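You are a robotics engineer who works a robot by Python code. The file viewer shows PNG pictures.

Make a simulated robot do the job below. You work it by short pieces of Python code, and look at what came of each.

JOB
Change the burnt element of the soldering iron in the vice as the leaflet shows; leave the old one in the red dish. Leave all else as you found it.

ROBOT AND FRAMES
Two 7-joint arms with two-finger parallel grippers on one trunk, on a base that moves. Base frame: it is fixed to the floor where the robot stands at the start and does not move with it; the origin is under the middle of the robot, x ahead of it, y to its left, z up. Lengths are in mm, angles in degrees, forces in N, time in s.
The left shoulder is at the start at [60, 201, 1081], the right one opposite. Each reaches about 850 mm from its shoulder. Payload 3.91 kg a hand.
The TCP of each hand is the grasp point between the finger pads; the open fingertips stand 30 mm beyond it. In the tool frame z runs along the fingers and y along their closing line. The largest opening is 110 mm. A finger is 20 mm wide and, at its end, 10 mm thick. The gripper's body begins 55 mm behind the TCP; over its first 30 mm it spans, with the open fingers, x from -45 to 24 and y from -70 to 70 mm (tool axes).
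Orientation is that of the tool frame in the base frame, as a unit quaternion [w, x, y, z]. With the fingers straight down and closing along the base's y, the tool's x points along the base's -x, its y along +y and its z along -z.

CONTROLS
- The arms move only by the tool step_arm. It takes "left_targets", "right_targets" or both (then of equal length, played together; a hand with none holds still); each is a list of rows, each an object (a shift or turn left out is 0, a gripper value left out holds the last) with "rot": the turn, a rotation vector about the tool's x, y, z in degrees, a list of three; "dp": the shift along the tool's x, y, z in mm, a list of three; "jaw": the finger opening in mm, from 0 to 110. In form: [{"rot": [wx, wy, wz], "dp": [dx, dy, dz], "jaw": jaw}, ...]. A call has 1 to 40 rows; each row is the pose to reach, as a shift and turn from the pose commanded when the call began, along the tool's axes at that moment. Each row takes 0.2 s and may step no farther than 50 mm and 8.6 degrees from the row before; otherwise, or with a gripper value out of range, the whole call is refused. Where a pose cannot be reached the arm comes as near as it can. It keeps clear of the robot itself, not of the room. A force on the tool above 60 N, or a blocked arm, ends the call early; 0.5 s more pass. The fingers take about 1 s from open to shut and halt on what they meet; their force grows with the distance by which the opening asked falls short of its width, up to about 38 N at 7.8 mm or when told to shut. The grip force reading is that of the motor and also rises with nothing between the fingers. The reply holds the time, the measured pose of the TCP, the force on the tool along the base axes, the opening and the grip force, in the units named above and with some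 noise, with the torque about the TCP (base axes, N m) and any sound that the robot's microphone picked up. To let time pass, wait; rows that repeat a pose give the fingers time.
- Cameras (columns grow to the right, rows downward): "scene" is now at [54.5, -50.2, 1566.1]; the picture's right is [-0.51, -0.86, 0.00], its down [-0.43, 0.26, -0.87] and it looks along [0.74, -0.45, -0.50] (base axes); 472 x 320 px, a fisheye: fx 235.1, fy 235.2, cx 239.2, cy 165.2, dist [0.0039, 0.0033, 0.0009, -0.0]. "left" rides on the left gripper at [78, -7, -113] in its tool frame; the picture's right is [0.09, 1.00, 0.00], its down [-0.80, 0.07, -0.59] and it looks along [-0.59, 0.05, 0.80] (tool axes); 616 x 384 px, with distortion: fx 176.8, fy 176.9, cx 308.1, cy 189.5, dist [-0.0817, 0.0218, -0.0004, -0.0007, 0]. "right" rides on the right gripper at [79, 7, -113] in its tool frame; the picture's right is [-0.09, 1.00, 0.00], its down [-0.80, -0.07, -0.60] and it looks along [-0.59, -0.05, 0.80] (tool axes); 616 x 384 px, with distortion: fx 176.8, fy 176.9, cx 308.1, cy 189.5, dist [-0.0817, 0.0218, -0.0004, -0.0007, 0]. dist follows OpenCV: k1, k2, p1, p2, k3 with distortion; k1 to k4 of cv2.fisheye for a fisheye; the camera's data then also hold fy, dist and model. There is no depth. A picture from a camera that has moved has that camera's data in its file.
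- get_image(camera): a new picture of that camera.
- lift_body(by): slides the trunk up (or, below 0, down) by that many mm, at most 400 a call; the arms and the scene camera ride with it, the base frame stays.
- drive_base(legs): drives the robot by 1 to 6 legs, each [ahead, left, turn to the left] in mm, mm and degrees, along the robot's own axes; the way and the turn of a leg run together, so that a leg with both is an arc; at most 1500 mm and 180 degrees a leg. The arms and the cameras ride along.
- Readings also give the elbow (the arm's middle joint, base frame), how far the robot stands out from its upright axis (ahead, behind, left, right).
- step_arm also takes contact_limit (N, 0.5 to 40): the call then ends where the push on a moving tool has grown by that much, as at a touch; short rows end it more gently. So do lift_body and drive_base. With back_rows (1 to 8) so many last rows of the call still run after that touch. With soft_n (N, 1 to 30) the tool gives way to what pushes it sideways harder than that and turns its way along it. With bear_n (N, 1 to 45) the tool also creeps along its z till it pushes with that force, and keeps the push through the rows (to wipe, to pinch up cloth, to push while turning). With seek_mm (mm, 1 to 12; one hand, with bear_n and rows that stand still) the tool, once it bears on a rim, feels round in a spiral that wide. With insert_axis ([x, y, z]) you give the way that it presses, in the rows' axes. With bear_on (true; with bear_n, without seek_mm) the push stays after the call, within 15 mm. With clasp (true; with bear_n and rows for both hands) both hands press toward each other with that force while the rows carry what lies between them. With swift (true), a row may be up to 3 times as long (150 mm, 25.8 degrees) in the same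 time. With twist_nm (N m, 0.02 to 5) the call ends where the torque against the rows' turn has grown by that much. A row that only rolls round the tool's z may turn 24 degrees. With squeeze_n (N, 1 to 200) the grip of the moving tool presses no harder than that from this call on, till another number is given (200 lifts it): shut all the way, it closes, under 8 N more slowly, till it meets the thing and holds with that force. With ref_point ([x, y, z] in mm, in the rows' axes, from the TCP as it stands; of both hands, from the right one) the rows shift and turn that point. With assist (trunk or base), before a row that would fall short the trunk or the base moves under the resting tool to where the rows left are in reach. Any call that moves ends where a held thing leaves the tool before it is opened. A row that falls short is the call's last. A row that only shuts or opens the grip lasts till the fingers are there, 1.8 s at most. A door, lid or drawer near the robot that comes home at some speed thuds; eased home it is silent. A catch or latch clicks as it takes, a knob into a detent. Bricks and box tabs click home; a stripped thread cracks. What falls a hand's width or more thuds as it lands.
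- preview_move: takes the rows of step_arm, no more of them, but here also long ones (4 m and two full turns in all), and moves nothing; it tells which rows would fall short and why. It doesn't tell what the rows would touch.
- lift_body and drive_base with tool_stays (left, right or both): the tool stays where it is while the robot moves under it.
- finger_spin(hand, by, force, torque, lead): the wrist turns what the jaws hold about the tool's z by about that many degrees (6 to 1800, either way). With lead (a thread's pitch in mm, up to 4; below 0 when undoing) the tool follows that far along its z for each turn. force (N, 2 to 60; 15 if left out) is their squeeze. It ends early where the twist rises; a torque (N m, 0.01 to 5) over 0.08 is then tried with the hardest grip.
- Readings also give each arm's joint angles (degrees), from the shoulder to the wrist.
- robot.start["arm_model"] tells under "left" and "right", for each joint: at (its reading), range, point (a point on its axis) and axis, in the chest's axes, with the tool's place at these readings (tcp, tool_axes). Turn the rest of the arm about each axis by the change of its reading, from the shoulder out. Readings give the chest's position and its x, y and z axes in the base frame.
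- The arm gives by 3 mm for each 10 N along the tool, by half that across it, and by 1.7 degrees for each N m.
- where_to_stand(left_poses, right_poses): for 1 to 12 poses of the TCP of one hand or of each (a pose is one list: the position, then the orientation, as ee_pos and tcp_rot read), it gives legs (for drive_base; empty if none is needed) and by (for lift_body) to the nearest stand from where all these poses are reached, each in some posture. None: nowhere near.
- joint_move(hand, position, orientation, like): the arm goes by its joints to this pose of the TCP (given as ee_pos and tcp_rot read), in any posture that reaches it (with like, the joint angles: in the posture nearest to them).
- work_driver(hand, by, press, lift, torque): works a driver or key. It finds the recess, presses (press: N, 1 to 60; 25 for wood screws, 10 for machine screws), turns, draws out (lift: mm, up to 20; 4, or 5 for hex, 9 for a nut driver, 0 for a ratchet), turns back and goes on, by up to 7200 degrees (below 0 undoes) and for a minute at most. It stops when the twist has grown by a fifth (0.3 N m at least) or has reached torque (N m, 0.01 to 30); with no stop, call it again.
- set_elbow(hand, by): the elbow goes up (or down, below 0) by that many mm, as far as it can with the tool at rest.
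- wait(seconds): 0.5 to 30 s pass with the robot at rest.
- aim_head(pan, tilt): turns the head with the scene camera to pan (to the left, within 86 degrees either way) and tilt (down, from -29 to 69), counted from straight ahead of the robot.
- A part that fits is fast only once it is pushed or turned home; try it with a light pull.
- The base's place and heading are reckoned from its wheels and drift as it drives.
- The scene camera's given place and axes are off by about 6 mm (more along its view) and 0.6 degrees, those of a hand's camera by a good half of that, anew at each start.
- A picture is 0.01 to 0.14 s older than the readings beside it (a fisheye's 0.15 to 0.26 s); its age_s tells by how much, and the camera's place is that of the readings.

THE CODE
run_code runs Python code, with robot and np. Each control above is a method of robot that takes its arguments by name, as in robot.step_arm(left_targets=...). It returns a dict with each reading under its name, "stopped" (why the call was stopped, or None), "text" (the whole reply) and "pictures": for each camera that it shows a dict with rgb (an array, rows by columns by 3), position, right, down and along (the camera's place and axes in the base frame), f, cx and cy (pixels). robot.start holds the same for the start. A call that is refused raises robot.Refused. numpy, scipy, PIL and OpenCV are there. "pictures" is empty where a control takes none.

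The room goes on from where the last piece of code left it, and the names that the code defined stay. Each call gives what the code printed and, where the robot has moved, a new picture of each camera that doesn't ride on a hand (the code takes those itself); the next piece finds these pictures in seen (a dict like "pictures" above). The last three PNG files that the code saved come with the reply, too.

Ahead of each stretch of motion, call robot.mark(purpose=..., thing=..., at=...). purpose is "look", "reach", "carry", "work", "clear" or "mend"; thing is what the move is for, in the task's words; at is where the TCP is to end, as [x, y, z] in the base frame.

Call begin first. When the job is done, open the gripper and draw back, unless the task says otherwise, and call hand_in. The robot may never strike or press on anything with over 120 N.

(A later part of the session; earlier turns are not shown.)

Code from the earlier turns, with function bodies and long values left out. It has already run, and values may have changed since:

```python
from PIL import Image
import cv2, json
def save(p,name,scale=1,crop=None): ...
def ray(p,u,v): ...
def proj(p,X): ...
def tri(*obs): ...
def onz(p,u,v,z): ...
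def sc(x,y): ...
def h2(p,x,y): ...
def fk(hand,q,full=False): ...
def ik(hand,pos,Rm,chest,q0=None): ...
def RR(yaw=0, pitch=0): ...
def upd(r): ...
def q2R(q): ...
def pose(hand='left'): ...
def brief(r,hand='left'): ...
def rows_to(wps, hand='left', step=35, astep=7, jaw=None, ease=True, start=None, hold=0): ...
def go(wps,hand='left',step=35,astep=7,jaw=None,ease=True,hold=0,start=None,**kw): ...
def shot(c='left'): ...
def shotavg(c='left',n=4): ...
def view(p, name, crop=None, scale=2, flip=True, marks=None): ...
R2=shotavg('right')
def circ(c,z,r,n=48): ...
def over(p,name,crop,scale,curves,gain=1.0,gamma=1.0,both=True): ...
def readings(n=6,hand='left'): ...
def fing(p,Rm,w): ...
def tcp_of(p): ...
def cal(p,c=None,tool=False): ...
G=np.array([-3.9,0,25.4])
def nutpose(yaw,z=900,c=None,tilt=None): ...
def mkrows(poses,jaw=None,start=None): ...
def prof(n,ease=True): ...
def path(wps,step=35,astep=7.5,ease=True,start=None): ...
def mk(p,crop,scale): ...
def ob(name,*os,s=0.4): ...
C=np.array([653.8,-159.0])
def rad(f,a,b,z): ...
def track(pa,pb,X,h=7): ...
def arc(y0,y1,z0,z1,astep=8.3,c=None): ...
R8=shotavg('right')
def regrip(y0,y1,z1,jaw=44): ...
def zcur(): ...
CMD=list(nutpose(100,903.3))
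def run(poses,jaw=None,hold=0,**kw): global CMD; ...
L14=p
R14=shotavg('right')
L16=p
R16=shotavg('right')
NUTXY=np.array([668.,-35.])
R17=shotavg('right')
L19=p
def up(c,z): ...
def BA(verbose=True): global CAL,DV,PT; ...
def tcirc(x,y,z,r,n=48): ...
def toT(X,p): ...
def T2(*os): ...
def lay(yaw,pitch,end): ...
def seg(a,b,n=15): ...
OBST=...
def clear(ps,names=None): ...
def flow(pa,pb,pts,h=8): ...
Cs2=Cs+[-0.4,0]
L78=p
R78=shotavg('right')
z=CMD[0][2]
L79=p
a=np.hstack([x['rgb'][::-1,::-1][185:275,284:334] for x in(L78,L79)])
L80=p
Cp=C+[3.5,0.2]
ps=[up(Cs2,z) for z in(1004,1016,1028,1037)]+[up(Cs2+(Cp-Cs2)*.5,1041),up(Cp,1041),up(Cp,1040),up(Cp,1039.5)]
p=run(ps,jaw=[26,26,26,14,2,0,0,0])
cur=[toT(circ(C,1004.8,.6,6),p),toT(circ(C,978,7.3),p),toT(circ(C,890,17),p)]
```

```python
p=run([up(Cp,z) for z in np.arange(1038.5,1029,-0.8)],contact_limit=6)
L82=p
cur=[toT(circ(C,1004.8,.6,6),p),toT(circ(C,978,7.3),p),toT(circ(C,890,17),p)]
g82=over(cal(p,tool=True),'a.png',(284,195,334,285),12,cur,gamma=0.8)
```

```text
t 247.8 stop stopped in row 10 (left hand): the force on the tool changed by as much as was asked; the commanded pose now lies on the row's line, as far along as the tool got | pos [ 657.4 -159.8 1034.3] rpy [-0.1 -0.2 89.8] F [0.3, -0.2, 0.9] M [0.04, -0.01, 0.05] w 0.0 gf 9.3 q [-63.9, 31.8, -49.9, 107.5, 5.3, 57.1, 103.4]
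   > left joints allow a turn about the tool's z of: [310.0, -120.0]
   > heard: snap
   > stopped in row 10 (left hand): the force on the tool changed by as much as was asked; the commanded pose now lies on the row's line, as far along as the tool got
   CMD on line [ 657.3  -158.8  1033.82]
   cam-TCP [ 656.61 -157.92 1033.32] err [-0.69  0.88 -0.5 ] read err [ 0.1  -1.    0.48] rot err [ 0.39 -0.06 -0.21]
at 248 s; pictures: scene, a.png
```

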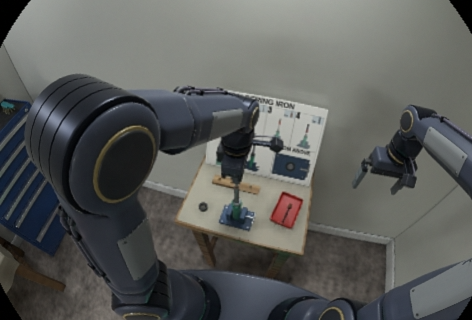

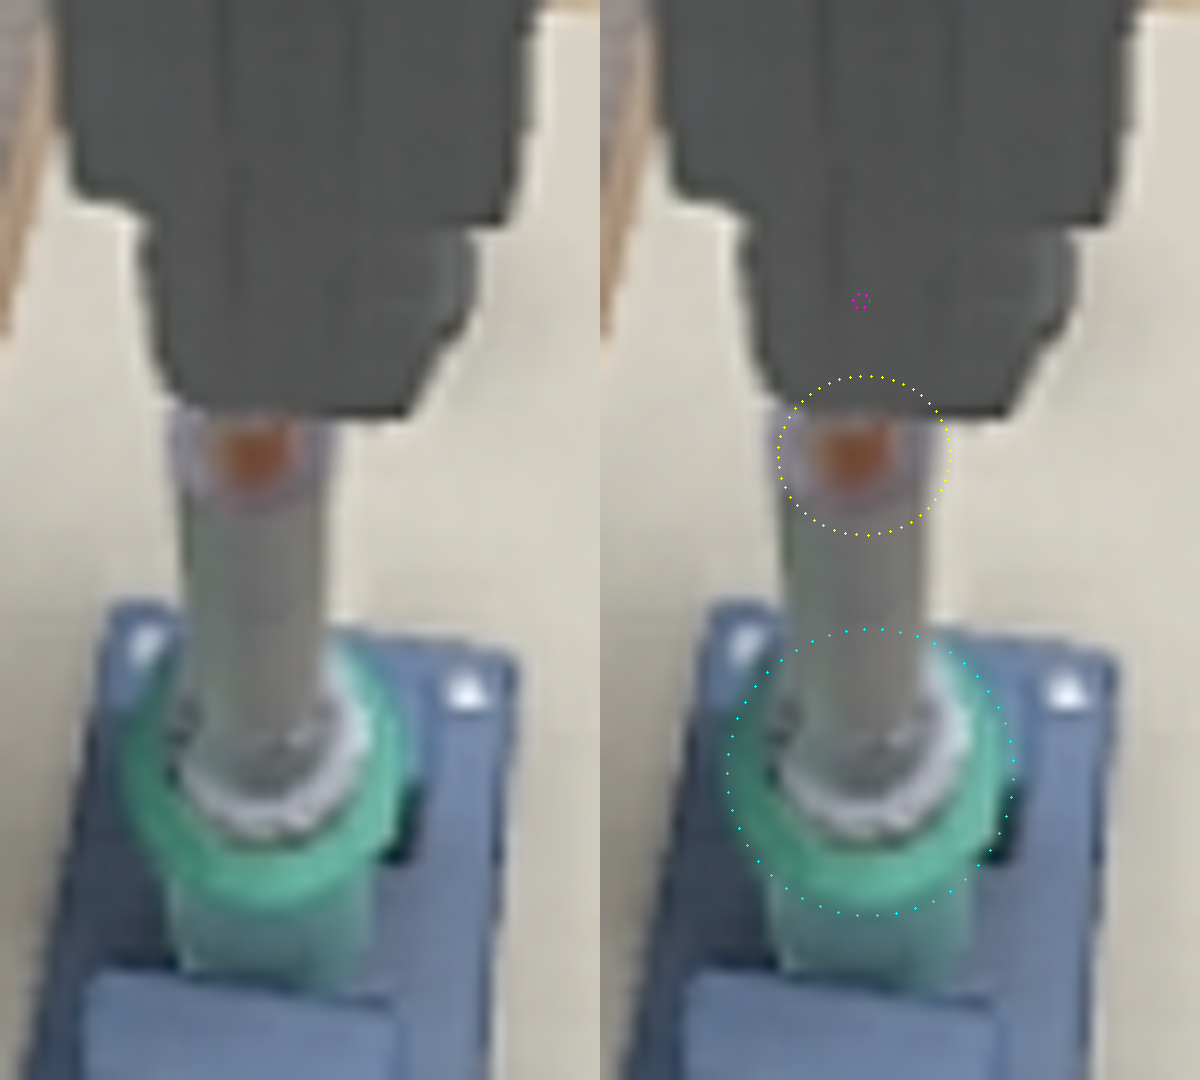

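```python
robot.mark(purpose='reach',thing='nut of the soldering iron',at=nutpose(100,787,NUTXY)[0].round().tolist())
NX=NUTXY+[-1.2,0.3]
wps=[up(Cp,1046),((659,-100,1040),RR(92,-4)),((663,-35,950),RR(96,-18)),nutpose(100,830,NX),nutpose(100,790,NX)]
ps=path(wps,step=[8,30,35,35,14])
p=run(ps,jaw=[0,0,0,46])
L83=p
Gc=lambda p:(lambda T,Rm:T+Rm@G)(*tcp_of(p))
print(Gc(p),Gc(L19))
g83=over(cal(p),'a.png',(275,180,345,245),10,[circ(Gc(p),794,15.6),circ(Gc(p),794,9.5)],gamma=0.7)
f=view(p,'l.png')
```

```text
t 250.9 stop None | pos [666.4 -26.1 811.6] rpy [ 0.2 30.  99.9] F [0.0, 0.4, -0.3] M [-0.03, -0.04, 0.0] w 45.5 gf 0.0 q [8.9, 46.3, -18.6, 112.9, 50.5, 31.8, 30.9]
   > left joints allow a turn about the tool's z of: [300.0, -150.0]
   cam-TCP [667.   -25.59 812.45] err [ 1.82 -0.07 -1.5 ] read err [ 1.22 -0.58 -2.35] rot err [-0.03  0.02 -0.05]
[668.60036696 -34.78146694 788.50408232] [666.48378517 -32.98731815 787.2903151 ]
at 251 s; pictures: scene, a.png, l.png
```

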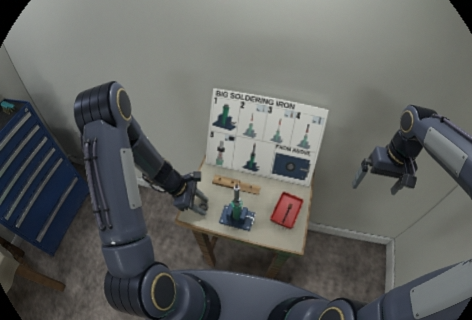

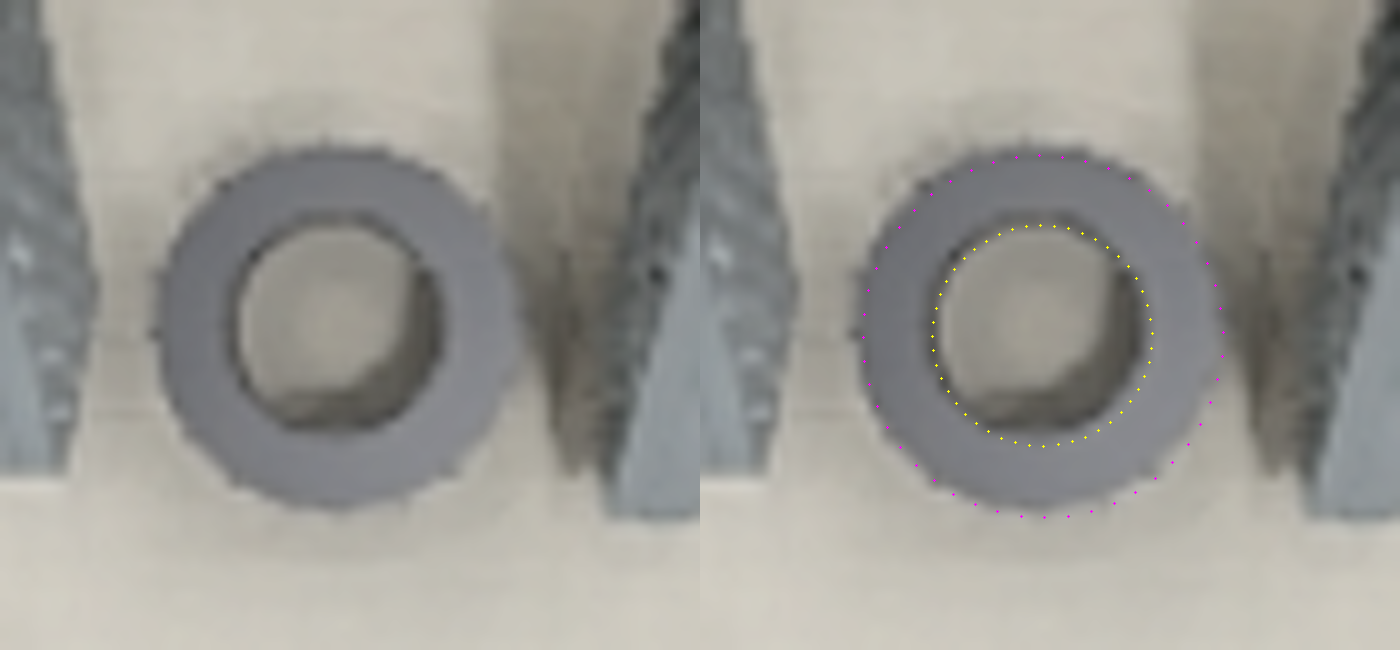

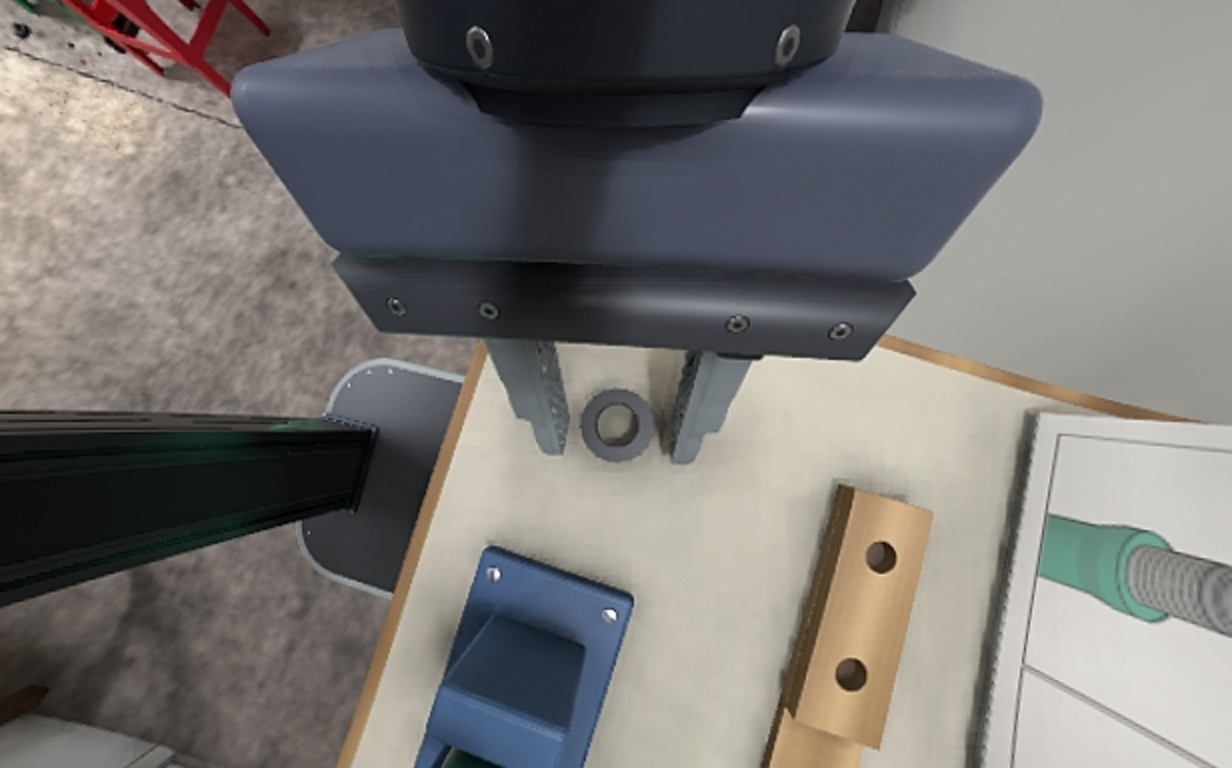

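```python
robot.mark(purpose='carry',thing='nut of the soldering iron',at=nutpose(100,910)[0].round().tolist())
p=run([nutpose(100,789.6,NX)],jaw=0,squeeze_n=20,hold=3)
L84=p;print(Gc(p))
mid=C+(NX-C)*0.2
ps=path([nutpose(100,830,NX),nutpose(100,930,NX),nutpose(100,995,C+(NX-C)*0.75),nutpose(100,1032,mid),nutpose(100,1030),nutpose(100,1012)],step=[20,35,35,35,18,12])
p=run(ps)
L85=p;print(Gc(p))
Gp=Gc(p)
g85=over(cal(p),'a.png',(275,180,345,245),10,[circ(Gp,Gp[2]+6,15.6),circ(Gp,Gp[2]+6,9.5),circ(C,978,7.3),circ(Gp,978,7.3),circ(C,1004,.5,6)],gamma=0.7)
```

```text
t 252.7 stop None | pos [666.6 -27.5 813.1] rpy [  0.3  30.  100.1] F [-0.3, -0.4, 0.3] M [0.01, 0.01, -0.02] w 30.7 gf 18.0 q [8.7, 46.2, -18.9, 112.7, 50.2, 32.1, 31.4]
   > left joints allow a turn about the tool's z of: [300.0, -150.0]
   cam-TCP [665.51 -24.97 813.47] err [ 0.33  0.55 -0.08] read err [ 1.42 -1.98 -0.45] rot err [ 0.02  0.1  -0.01]
[667.09051433 -34.1429456  789.51391508]
t 255.8 stop None | pos [ 650.6 -150.5 1037.3] rpy [  0.4  30.  100.1] F [0.3, 1.1, -1.0] M [0.02, 0.01, -0.01] w 30.7 gf 18.3 q [-36.2, 16.0, -31.5, 117.5, 24.6, 45.7, 87.8]
   > left joints allow a turn about the tool's z of: [340.0, -120.0]
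   cam-TCP [ 651.41 -148.72 1036.59] err [-0.77  1.1   0.64] read err [-1.58 -0.68  1.35] rot err [0.01 0.26 0.03]
[ 652.92120002 -157.90080316 1012.63508143]
at 256 s; pictures: scene, a.png
```

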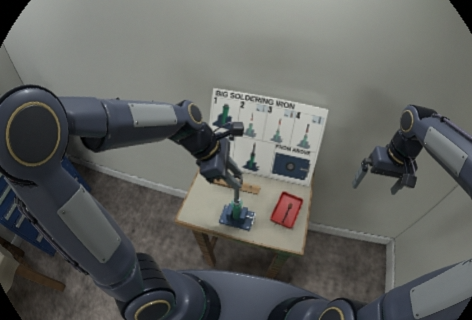

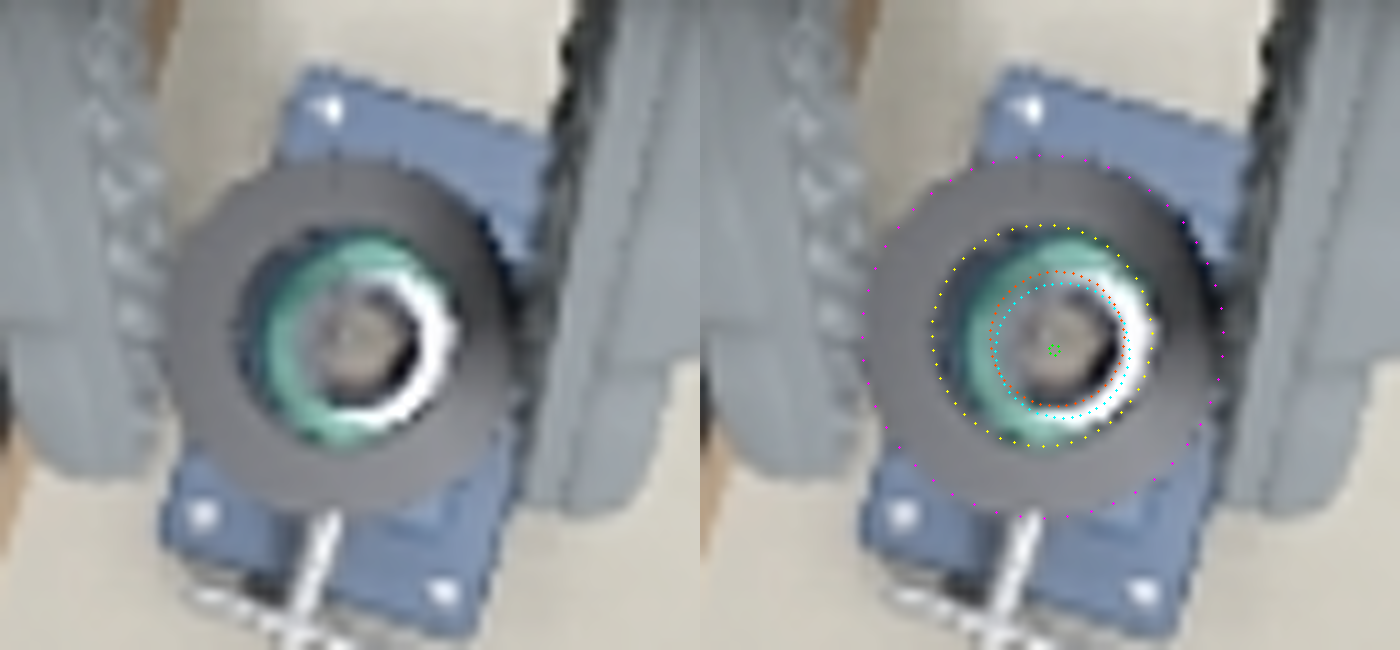

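```python
p=run(path([nutpose(100,921)],step=9),contact_limit=3)
L86=p;Gp=Gc(p);print(Gp)
g86=over(cal(p),'a.png',(275,180,345,245),10,[circ(Gp,Gp[2]+4.7,15.6),circ(Gp,Gp[2]+4.7,9.5),circ(C,978,7.3),circ(Gp,978,7.3),circ(C,1004,.5,6)],gamma=0.7)
a=np.hstack([x['rgb'][::-1,::-1][185:240,280:335] for x in(L14,L16,L86)])
Image.fromarray(cv2.resize(a,None,fx=9,fy=9,interpolation=cv2.INTER_CUBIC)).save('b.png')
R86=shotavg('right')
a=np.vstack([x['rgb'][::-1,::-1][265:315,0:120] for x in(R16,R86)])
Image.fromarray(cv2.resize(a,None,fx=9,fy=9,interpolation=cv2.INTER_CUBIC)).save('r.png')
```

```text
t 259.9 stop None | pos [ 651.  -150.7  944.1] rpy [  0.2  29.9 100. ] F [-0.1, 0.4, 0.1] M [0.01, 0.01, 0.0] w 30.7 gf 18.9 q [-22.4, 28.5, -22.9, 122.3, 39.8, 32.3, 66.9]
   > left joints allow a turn about the tool's z of: [330.0, -130.0]
   cam-TCP [ 652.9  -149.58  944.18] err [ 0.72  0.24 -0.77] read err [-1.18 -0.88 -0.85] rot err [ 0.02  0.19 -0.06]
[ 654.43108698 -158.75633319  920.22553955]
at 260 s; pictures: scene, a.png, b.png, r.png
```

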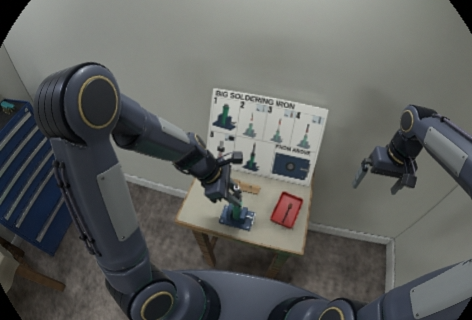

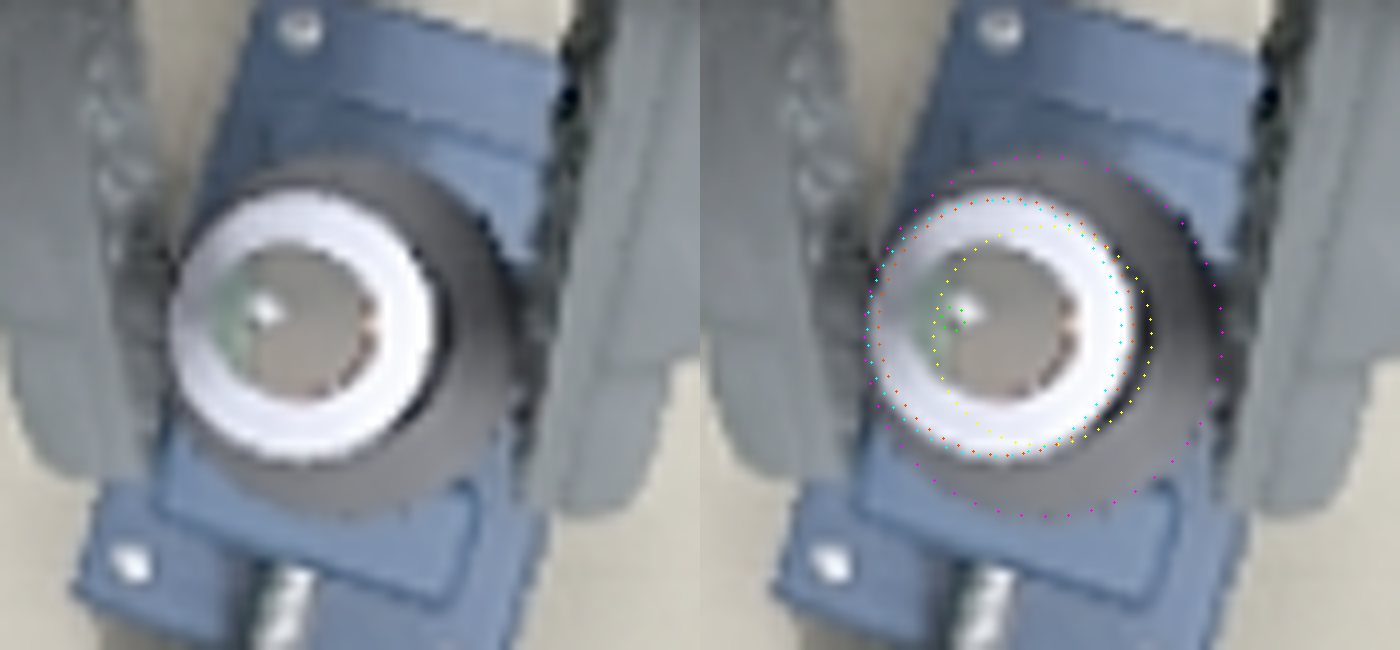

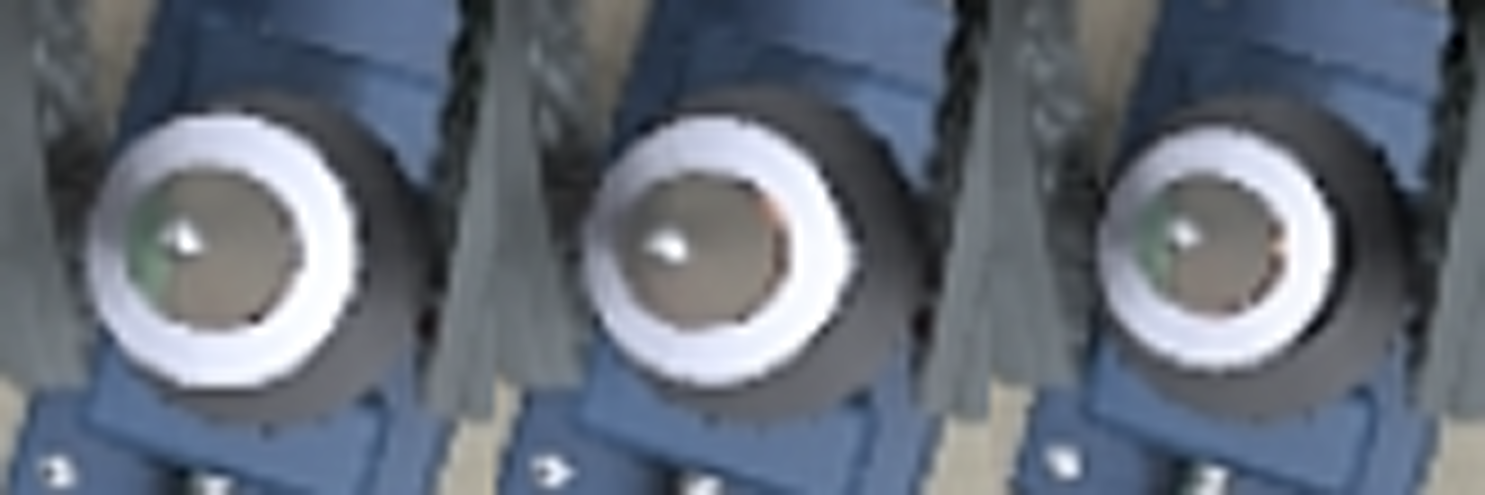

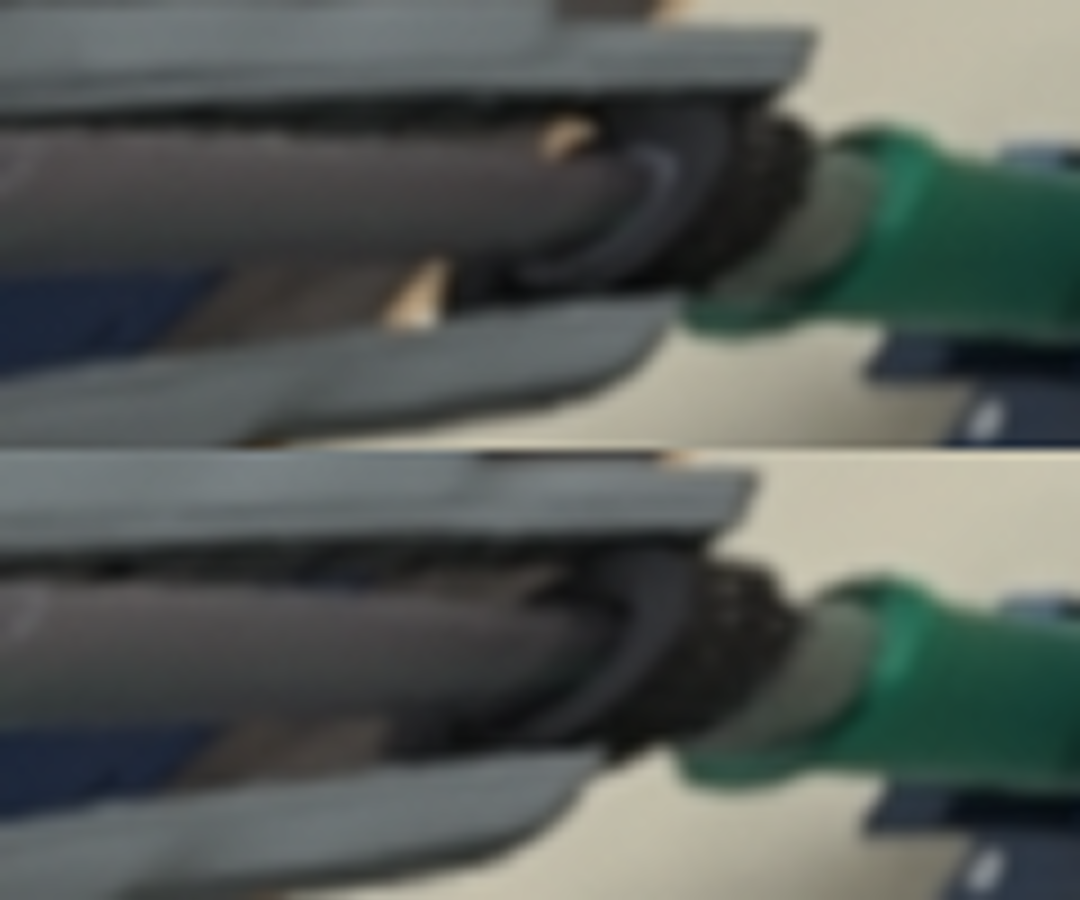

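```python
p=run([nutpose(100,z) for z in np.arange(919.5,903,-1.2)],contact_limit=3)
L87=p;Gp=Gc(p);print(Gp,zcur())
a=np.hstack([x['rgb'][::-1,::-1][185:240,280:335] for x in(L14,L16,L87)])
Image.fromarray(cv2.resize(a,None,fx=9,fy=9,interpolation=cv2.INTER_CUBIC)).save('b.png')
R87=shotavg('right')
a=np.vstack([x['rgb'][::-1,::-1][265:315,0:120] for x in(R14,R16,R87)])
Image.fromarray(cv2.resize(a,None,fx=8,fy=8,interpolation=cv2.INTER_CUBIC)).save('r.png')
```

```text
t 262.6 stop stopped in row 11 (left hand): the force on the tool changed by as much as was asked; the commanded pose now lies on the row's line, as far along as the tool got | pos [ 652.8 -151.1  933.7] rpy [  0.2  30.1 100. ] F [0.4, -1.8, -1.2] M [-0.03, -0.05, -0.06] w 30.7 gf 17.9 q [-20.5, 29.9, -21.4, 122.5, 41.6, 30.9, 64.3]
   > left joints allow a turn about the tool's z of: [330.0, -130.0]
   > stopped in row 11 (left hand): the force on the tool changed by as much as was asked; the commanded pose now lies on the row's line, as far along as the tool got
   CMD on line [ 652.18 -149.82  933.94]
   cam-TCP [ 651.12 -148.83  934.18] err [-1.06  0.99  0.24] read err [ 0.62 -1.28 -0.24] rot err [-0.    0.18 -0.11]
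[ 652.64336853 -158.01153586  910.22469587] 909.9899999999997
at 263 s; pictures: scene, b.png, r.png
```

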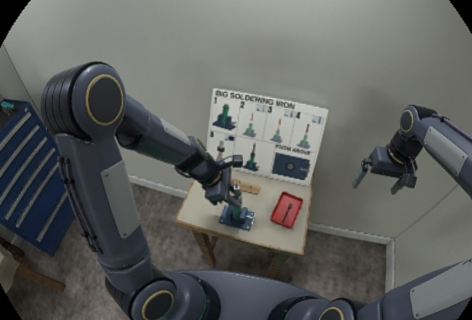

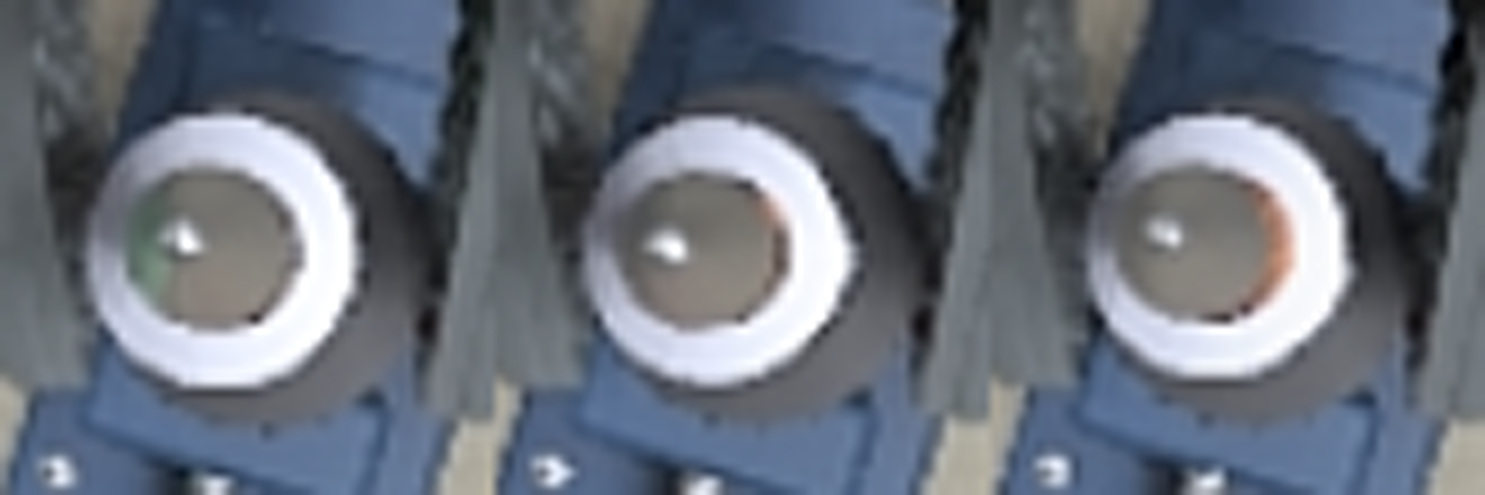

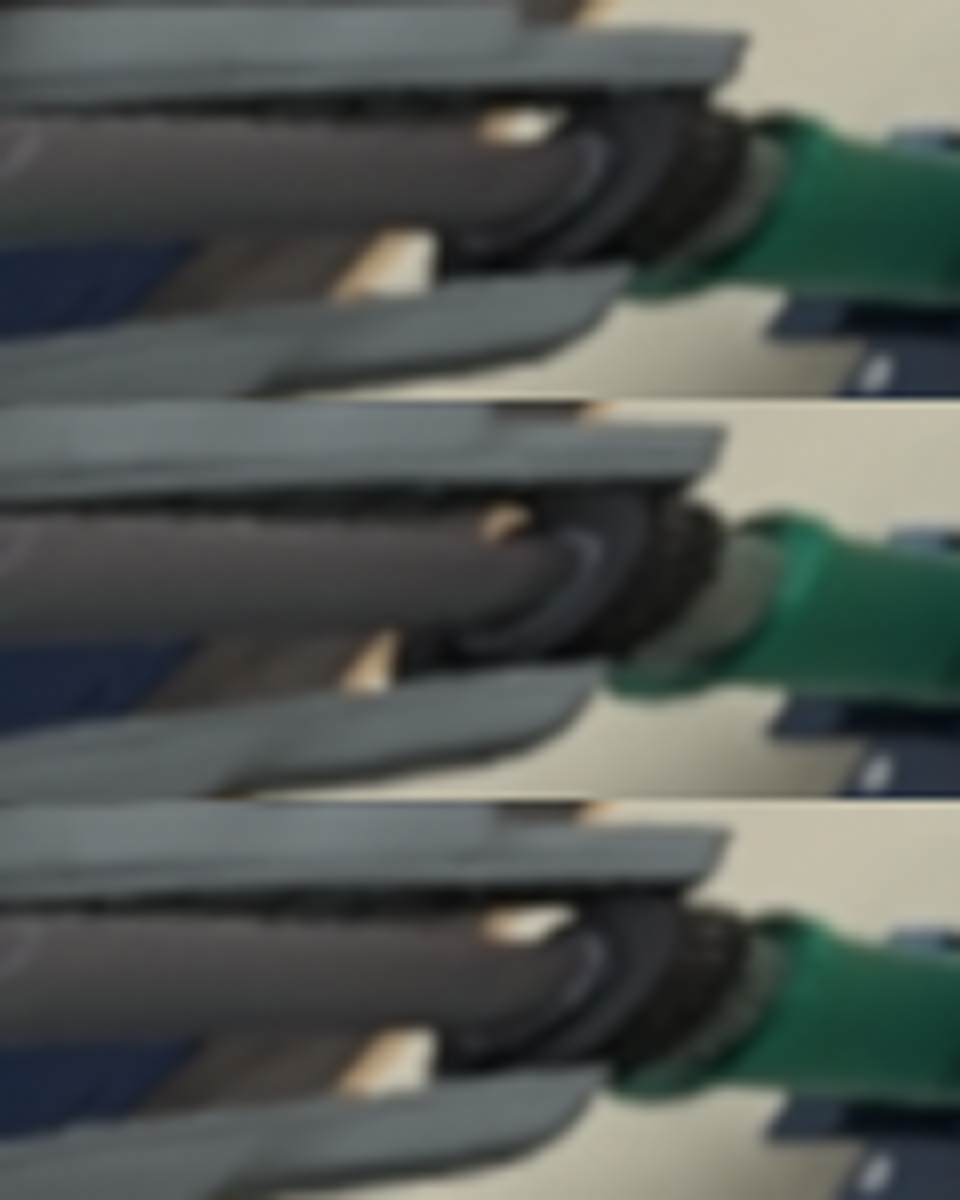

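```python
robot.mark(purpose='work',thing='nut of the soldering iron',at=nutpose(-170,908)[0].round().tolist())
z=zcur()
a=arc(100,10,z-0.8,z-1.5,astep=7)
p=run(a,twist_nm=0.35,hold=1)
L88=p;print(Gc(p))
R88=shotavg('right')
a=np.vstack([x['rgb'][::-1,::-1][265:315,0:120] for x in(R87,R88)])
Image.fromarray(cv2.resize(a,None,fx=8,fy=8,interpolation=cv2.INTER_CUBIC)).save('r.png')
_=view(p,'b.png',(275,180,345,245),10)
```

```text
t 265.9 stop None | pos [ 663.5 -158.2  933.6] rpy [-0.1 30.1 10.2] F [-0.2, -1.4, 3.0] M [-0.1, 0.18, 0.04] w 31.1 gf 17.9 q [-21.1, 47.8, -12.2, 92.2, 1.9, 72.7, 24.1]
   > left joints allow a turn about the tool's z of: [250.0, -200.0]
   cam-TCP [ 662.41 -157.3   932.53] err [-0.57  0.08  0.1 ] read err [ 0.52 -0.82  1.16] rot err [-0.08  0.01  0.2 ]
[ 653.22852158 -158.99031804  908.59193245]
at 266 s; pictures: scene, r.png, b.png
```

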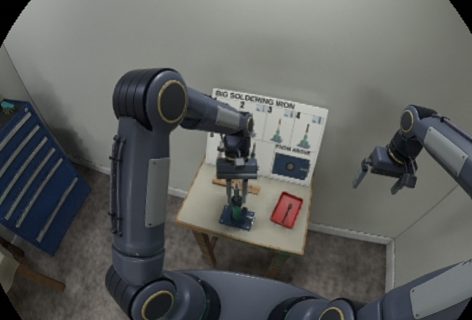

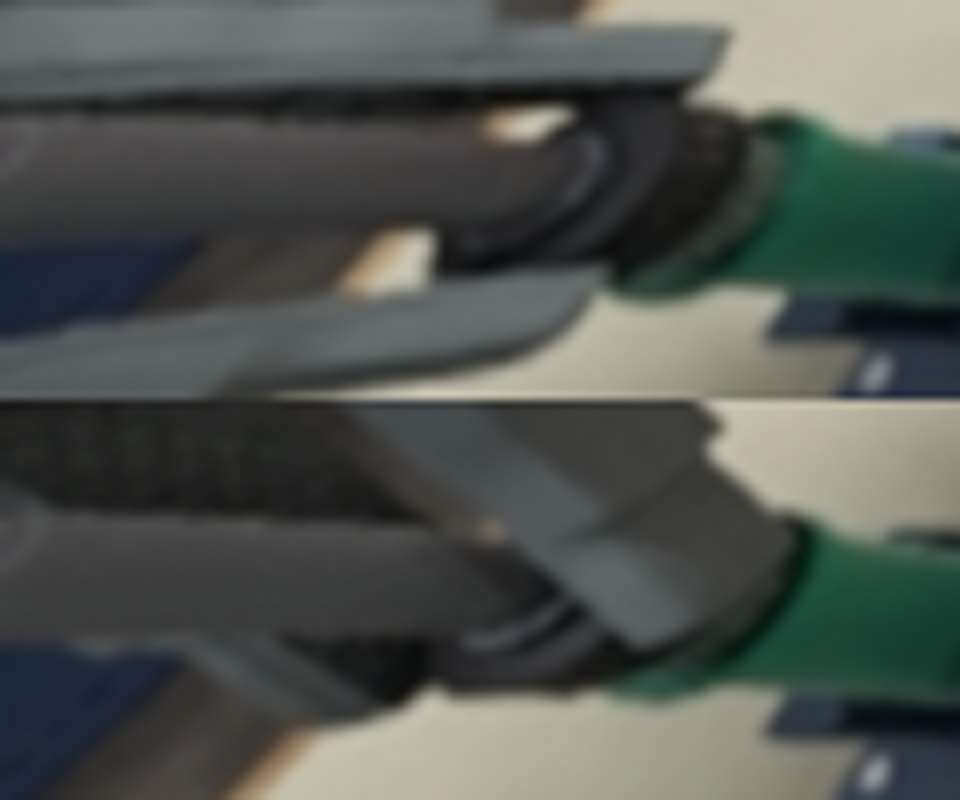

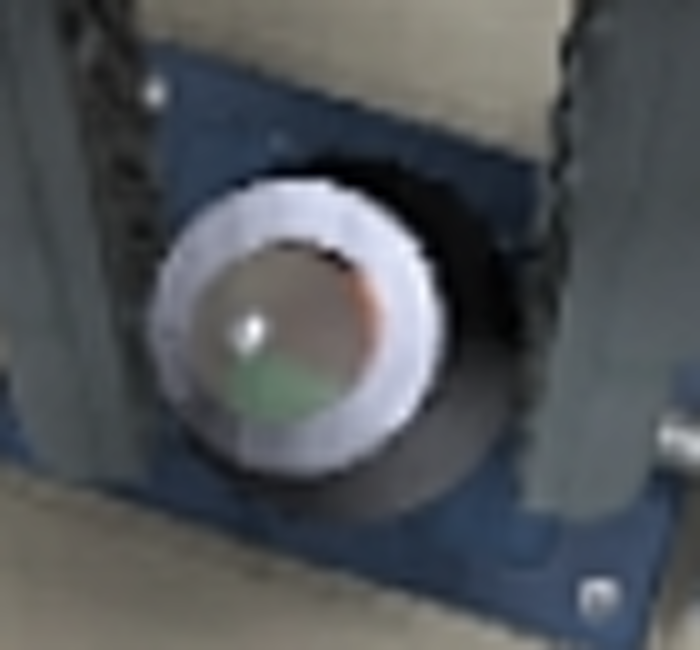

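```python
z=zcur()
a=arc(10,-170,z,z-0.8)+[nutpose(-170,z-0.8+d) for d in(1,2,2.5,2.5,2.5)]
p=run(a,twist_nm=0.35)
L89=p;print(Gc(p),zcur(),p['r'].get('left_mean force'))
_=view(p,'b.png',(275,180,345,245),10)
```

```text
t 271.8 stop None | pos [ 644.2 -161.1  932.9] rpy [   0.    30.4 -170.2] F [0.0, -1.6, -2.9] M [-0.03, -0.01, -0.04] w 31.2 gf 18.2 q [-31.6, 33.0, -0.1, 133.6, -94.3, 35.4, -54.6]
   > left joints allow a turn about the tool's z of: [110.0, -230.0]
   cam-TCP [ 645.2  -160.62  932.59] err [ 0.58  0.   -1.55] read err [-0.42 -0.48 -1.24] rot err [ 0.09 -0.29 -0.17]
[ 654.50269538 -158.98607907  908.68931058] 910.1899999999997 [0.53, -0.83, -2.48]
at 272 s; pictures: scene, b.png
```

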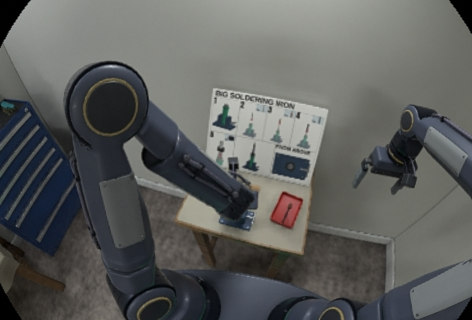

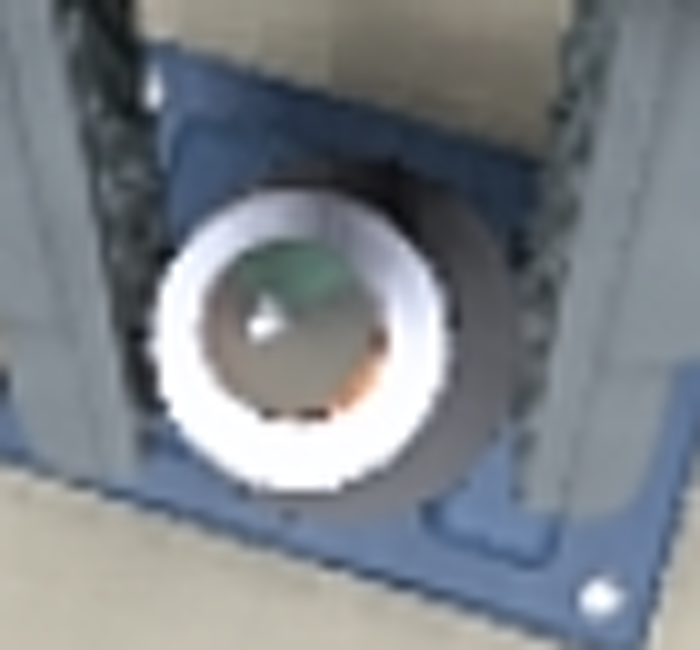

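```python
for k,z in enumerate([906.0,904.5]):
    p=regrip(-170,100,z)
    p=run(arc(100,-170,z,z-1.6),twist_nm=0.35,hold=1)
    print('--- stroke',k+2,Gc(p).round(1))
    if p['r']['stopped'] or 'heard' in p['r']['text']: break
L90=p
_=view(p,'b.png',(275,180,345,245),10)
```

```text
t 280.7 stop None | pos [ 652.  -149.4  929.2] rpy [  0.2  29.9 100.2] F [-0.1, 0.5, 1.3] M [0.03, 0.03, -0.01] w 31.0 gf 19.4 q [-19.9, 30.4, -21.1, 122.6, 42.3, 30.3, 63.5]
   > left joints allow a turn about the tool's z of: [330.0, -130.0]
   cam-TCP [ 653.14 -148.17  929.19] err [ 0.96  1.65 -0.76] read err [-0.18  0.42 -0.75] rot err [0.04 0.2  0.15]
t 288.6 stop None | pos [ 644.6 -161.7  927.5] rpy [ 1.000e-01  2.980e+01 -1.699e+02] F [-1.6, -1.7, -0.1] M [0.0, -0.04, 0.0] w 30.8 gf 18.8 q [-33.4, 33.8, -2.4, 133.7, -95.2, 34.0, -53.1]
   > left joints allow a turn about the tool's z of: [120.0, -220.0]
   cam-TCP [ 643.51 -159.37  928.48] err [-1.11  1.25  0.13] read err [-0.02 -1.08 -0.85] rot err [-0.05  0.14  0.  ]
--- stroke 2 [ 652.6 -157.8  904.5]
t 297.5 stop None | pos [ 652.8 -148.9  928.7] rpy [-0.1 30.  99.8] F [0.3, 1.6, 2.1] M [0.03, -0.04, -0.01] w 31.1 gf 18.1 q [-19.3, 30.5, -20.4, 122.8, 42.3, 29.8, 63.0]
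   > left joints allow a turn about the tool's z of: [330.0, -130.0]
   cam-TCP [ 652.89 -148.22  928.57] err [0.71 1.6  0.12] read err [0.62 0.92 0.25] rot err [ 0.17 -0.06 -0.02]
t 304.7 stop None | pos [ 642.2 -161.7  928.4] rpy [   0.3   30.2 -170.2] F [-1.7, 1.0, 3.4] M [-0.02, -0.09, 0.06] w 30.9 gf 18.4 q [-32.8, 33.9, -1.8, 133.8, -96.1, 34.2, -52.4]
   > left joints allow a turn about the tool's z of: [120.0, -220.0]
   cam-TCP [ 645.02 -160.27  927.83] err [0.4  0.35 0.98] read err [-2.42 -1.08  1.55] rot err [-0.18 -0.3  -0.16]
--- stroke 3 [ 654.3 -158.8  903.9]
at 305 s; pictures: scene, b.png
```

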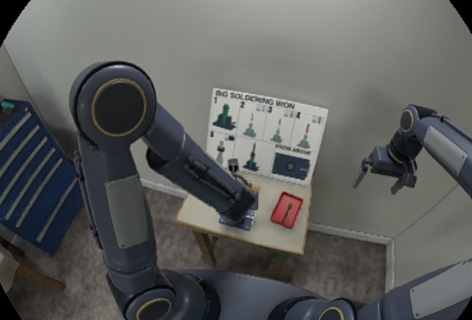

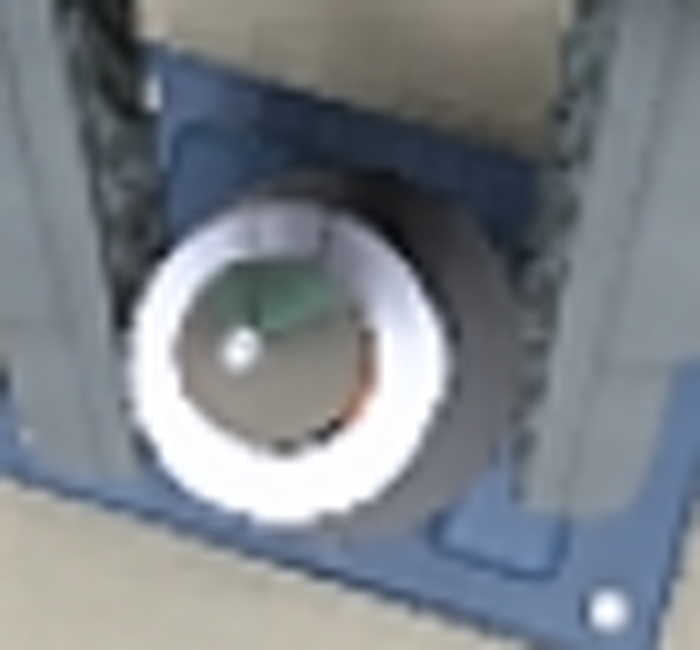

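```python
z=903.2
p=regrip(-170,100,z)
R91=shotavg('right')
p=run(arc(100,-170,z,z-1.3,astep=7.6),twist_nm=0.3,hold=1)
L91=p;print(Gc(p).round(1))
a=np.vstack([x['rgb'][::-1,::-1][265:315,0:120] for x in(R2,R8,R91)])
Image.fromarray(cv2.resize(a,None,fx=8,fy=8,interpolation=cv2.INTER_CUBIC)).save('r.png')
_=view(p,'b.png',(275,180,345,245),10)
```

```text
t 313.8 stop None | pos [ 651.7 -149.3  927.1] rpy [  0.2  30.1 100. ] F [1.7, 1.6, 2.1] M [0.01, -0.03, -0.01] w 30.9 gf 18.4 q [-19.4, 30.9, -20.8, 122.7, 42.9, 30.0, 62.4]
   > left joints allow a turn about the tool's z of: [330.0, -130.0]
   cam-TCP [ 652.92 -147.95  927.27] err [0.74 1.87 0.13] read err [-0.48  0.52 -0.05] rot err [ 0.03  0.14 -0.06]
t 321.5 stop None | pos [ 642.4 -162.2  925.4] rpy [   0.2   30.  -169.6] F [-4.6, 0.7, 0.2] M [-0.04, -0.06, 0.14] w 31.0 gf 18.2 q [-33.5, 34.4, -2.6, 133.6, -95.7, 34.1, -52.1]
   > left joints allow a turn about the tool's z of: [120.0, -220.0]
   cam-TCP [ 643.48 -158.84  926.56] err [-1.14  1.78  0.72] read err [-2.22 -1.58 -0.45] rot err [-0.06  0.04  0.25]
[ 652.6 -157.2  902.6]
at 322 s; pictures: scene, r.png, b.png
```

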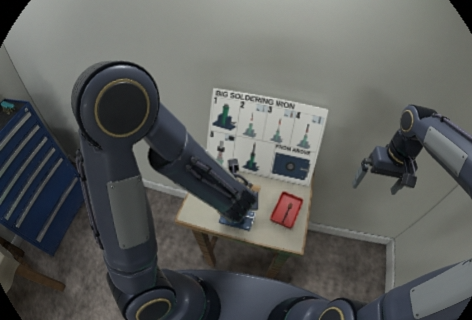

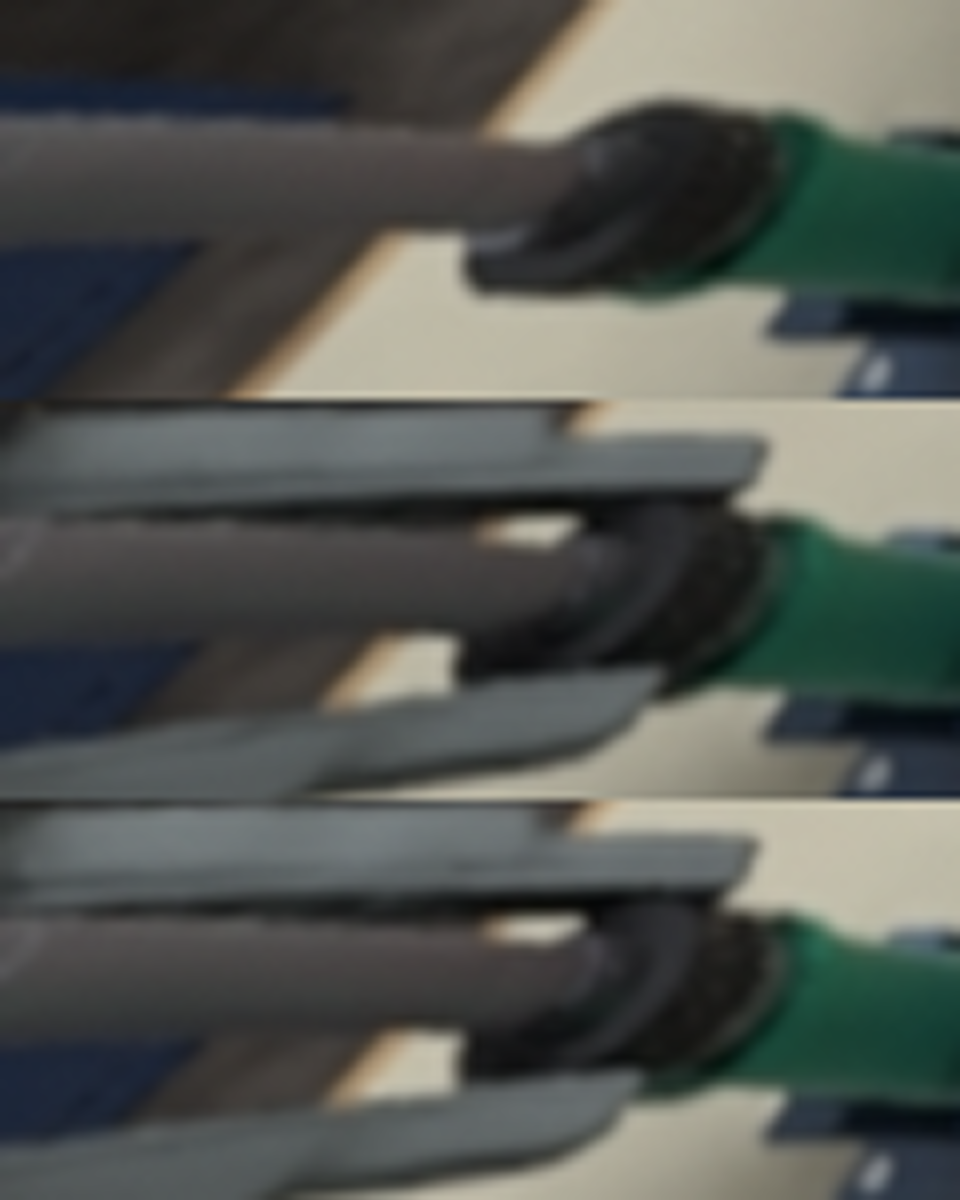

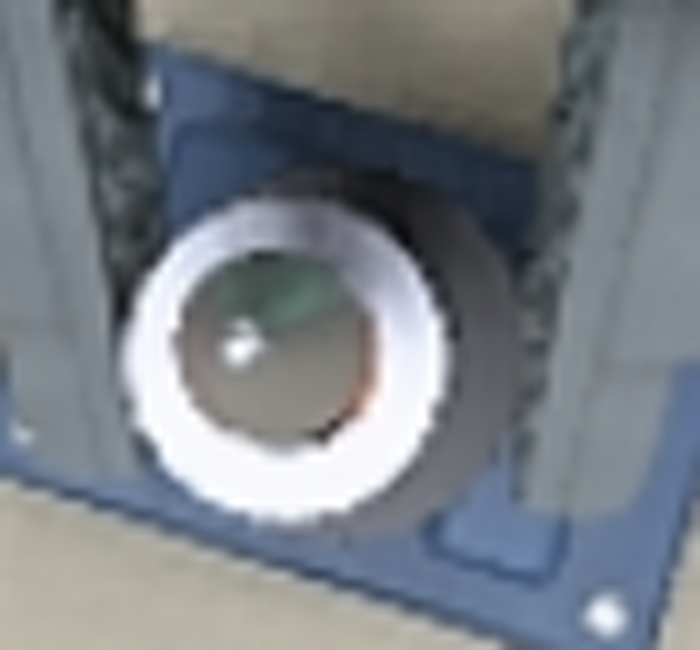

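```python
z=zcur()
p=run([nutpose(y,z) for y in np.arange(-172,-201,-2.0)],twist_nm=0.2)
L92=p;print(Gc(p).round(1))
_=view(p,'b.png',(275,180,345,245),10)
```

```text
t 324.1 stop stopped in row 8 (left hand): the torque grew by the amount asked; the commanded pose is now the measured one | pos [ 644.3 -159.1  926.2] rpy [1.000e-01 2.960e+01 1.759e+02] F [-0.3, -0.1, -0.2] M [0.02, 0.02, -0.04] w 31.1 gf 18.7 q [-29.1, 31.4, -3.4, 136.3, -108.4, 26.7, -57.9]
   > left joints allow a turn about the tool's z of: [180.0, -240.0]
   > stopped in row 8 (left hand): the torque grew by the amount asked; the commanded pose is now the measured one
   CMD reset to measured
   cam-TCP [ 642.08 -159.15  927.01] err [-1.11 -0.03  0.4 ] read err [ 1.11  0.03 -0.4 ] rot err [0. 0. 0.]
[ 651.2 -159.8  903. ]
at 324 s; pictures: scene, b.png
```

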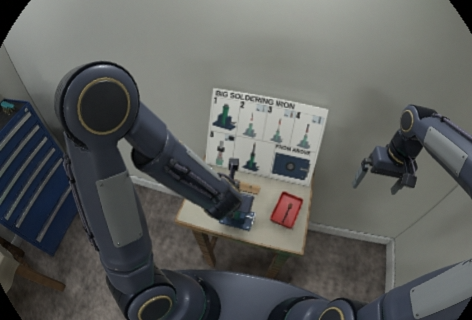

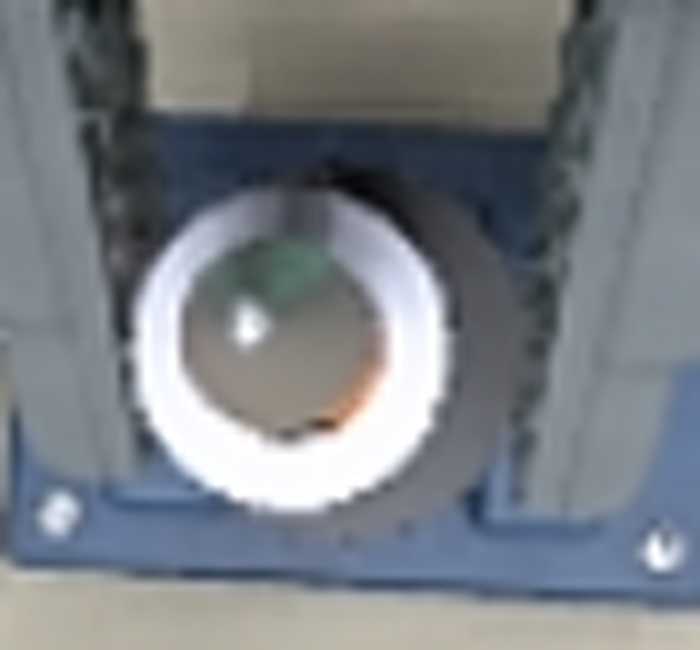

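```python
OBST['iron']=seg((654,-159,830),(654,-159,1005),30);OBST.pop('sleeve')
R0=CMD[1].copy();P0=CMD[0].copy()
wps=[(P0+[-32,0,58],R0),((612,-145,1055),RR(-168,-16)),((635,-40,1078),RR(-95,20))]
ps=path(wps,step=[20,30,35]);print(len(ps),clear(ps[4:],['iron']),robot.preview_move(left_targets=mkrows(ps))['text'])
robot.mark(purpose='clear',thing='nut of the soldering iron',at=[635,-40,1078])
p=run([tuple(CMD)]+ps,jaw=[52]*6+[80])
L93=p
f=view(p,'l.png')
R93=shotavg('right')
a=np.vstack([x['rgb'][::-1,::-1][262:322,0:130] for x in(R2,R93)])
Image.fromarray(cv2.resize(a,None,fx=8,fy=8,interpolation=cv2.INTER_CUBIC)).save('r.png')
S9=shotavg('scene');_=view(S9,'s.png',(165,140,325,270),7,flip=False)
```

```text
19 {'iron': (21, 'fing')} every row is in reach
t 329.5 stop None | pos [ 632.9  -39.1 1076.5] rpy [ -0.  -19.7 -94.6] F [-0.7, 0.2, -0.2] M [-0.03, 0.03, 0.02] w 80.5 gf 0.0 q [-8.7, 6.2, -10.6, 109.4, 0.9, 66.2, -97.3]
   > left joints allow a turn about the tool's z of: [70.0, -270.0]
   cam-TCP [ 633.57  -37.11 1076.49] err [-1.43  2.89 -1.51] read err [-2.1  0.9 -1.5] rot err [ 0.06 -0.04  0.26]
at 329 s; pictures: scene, l.png, r.png, s.png
```

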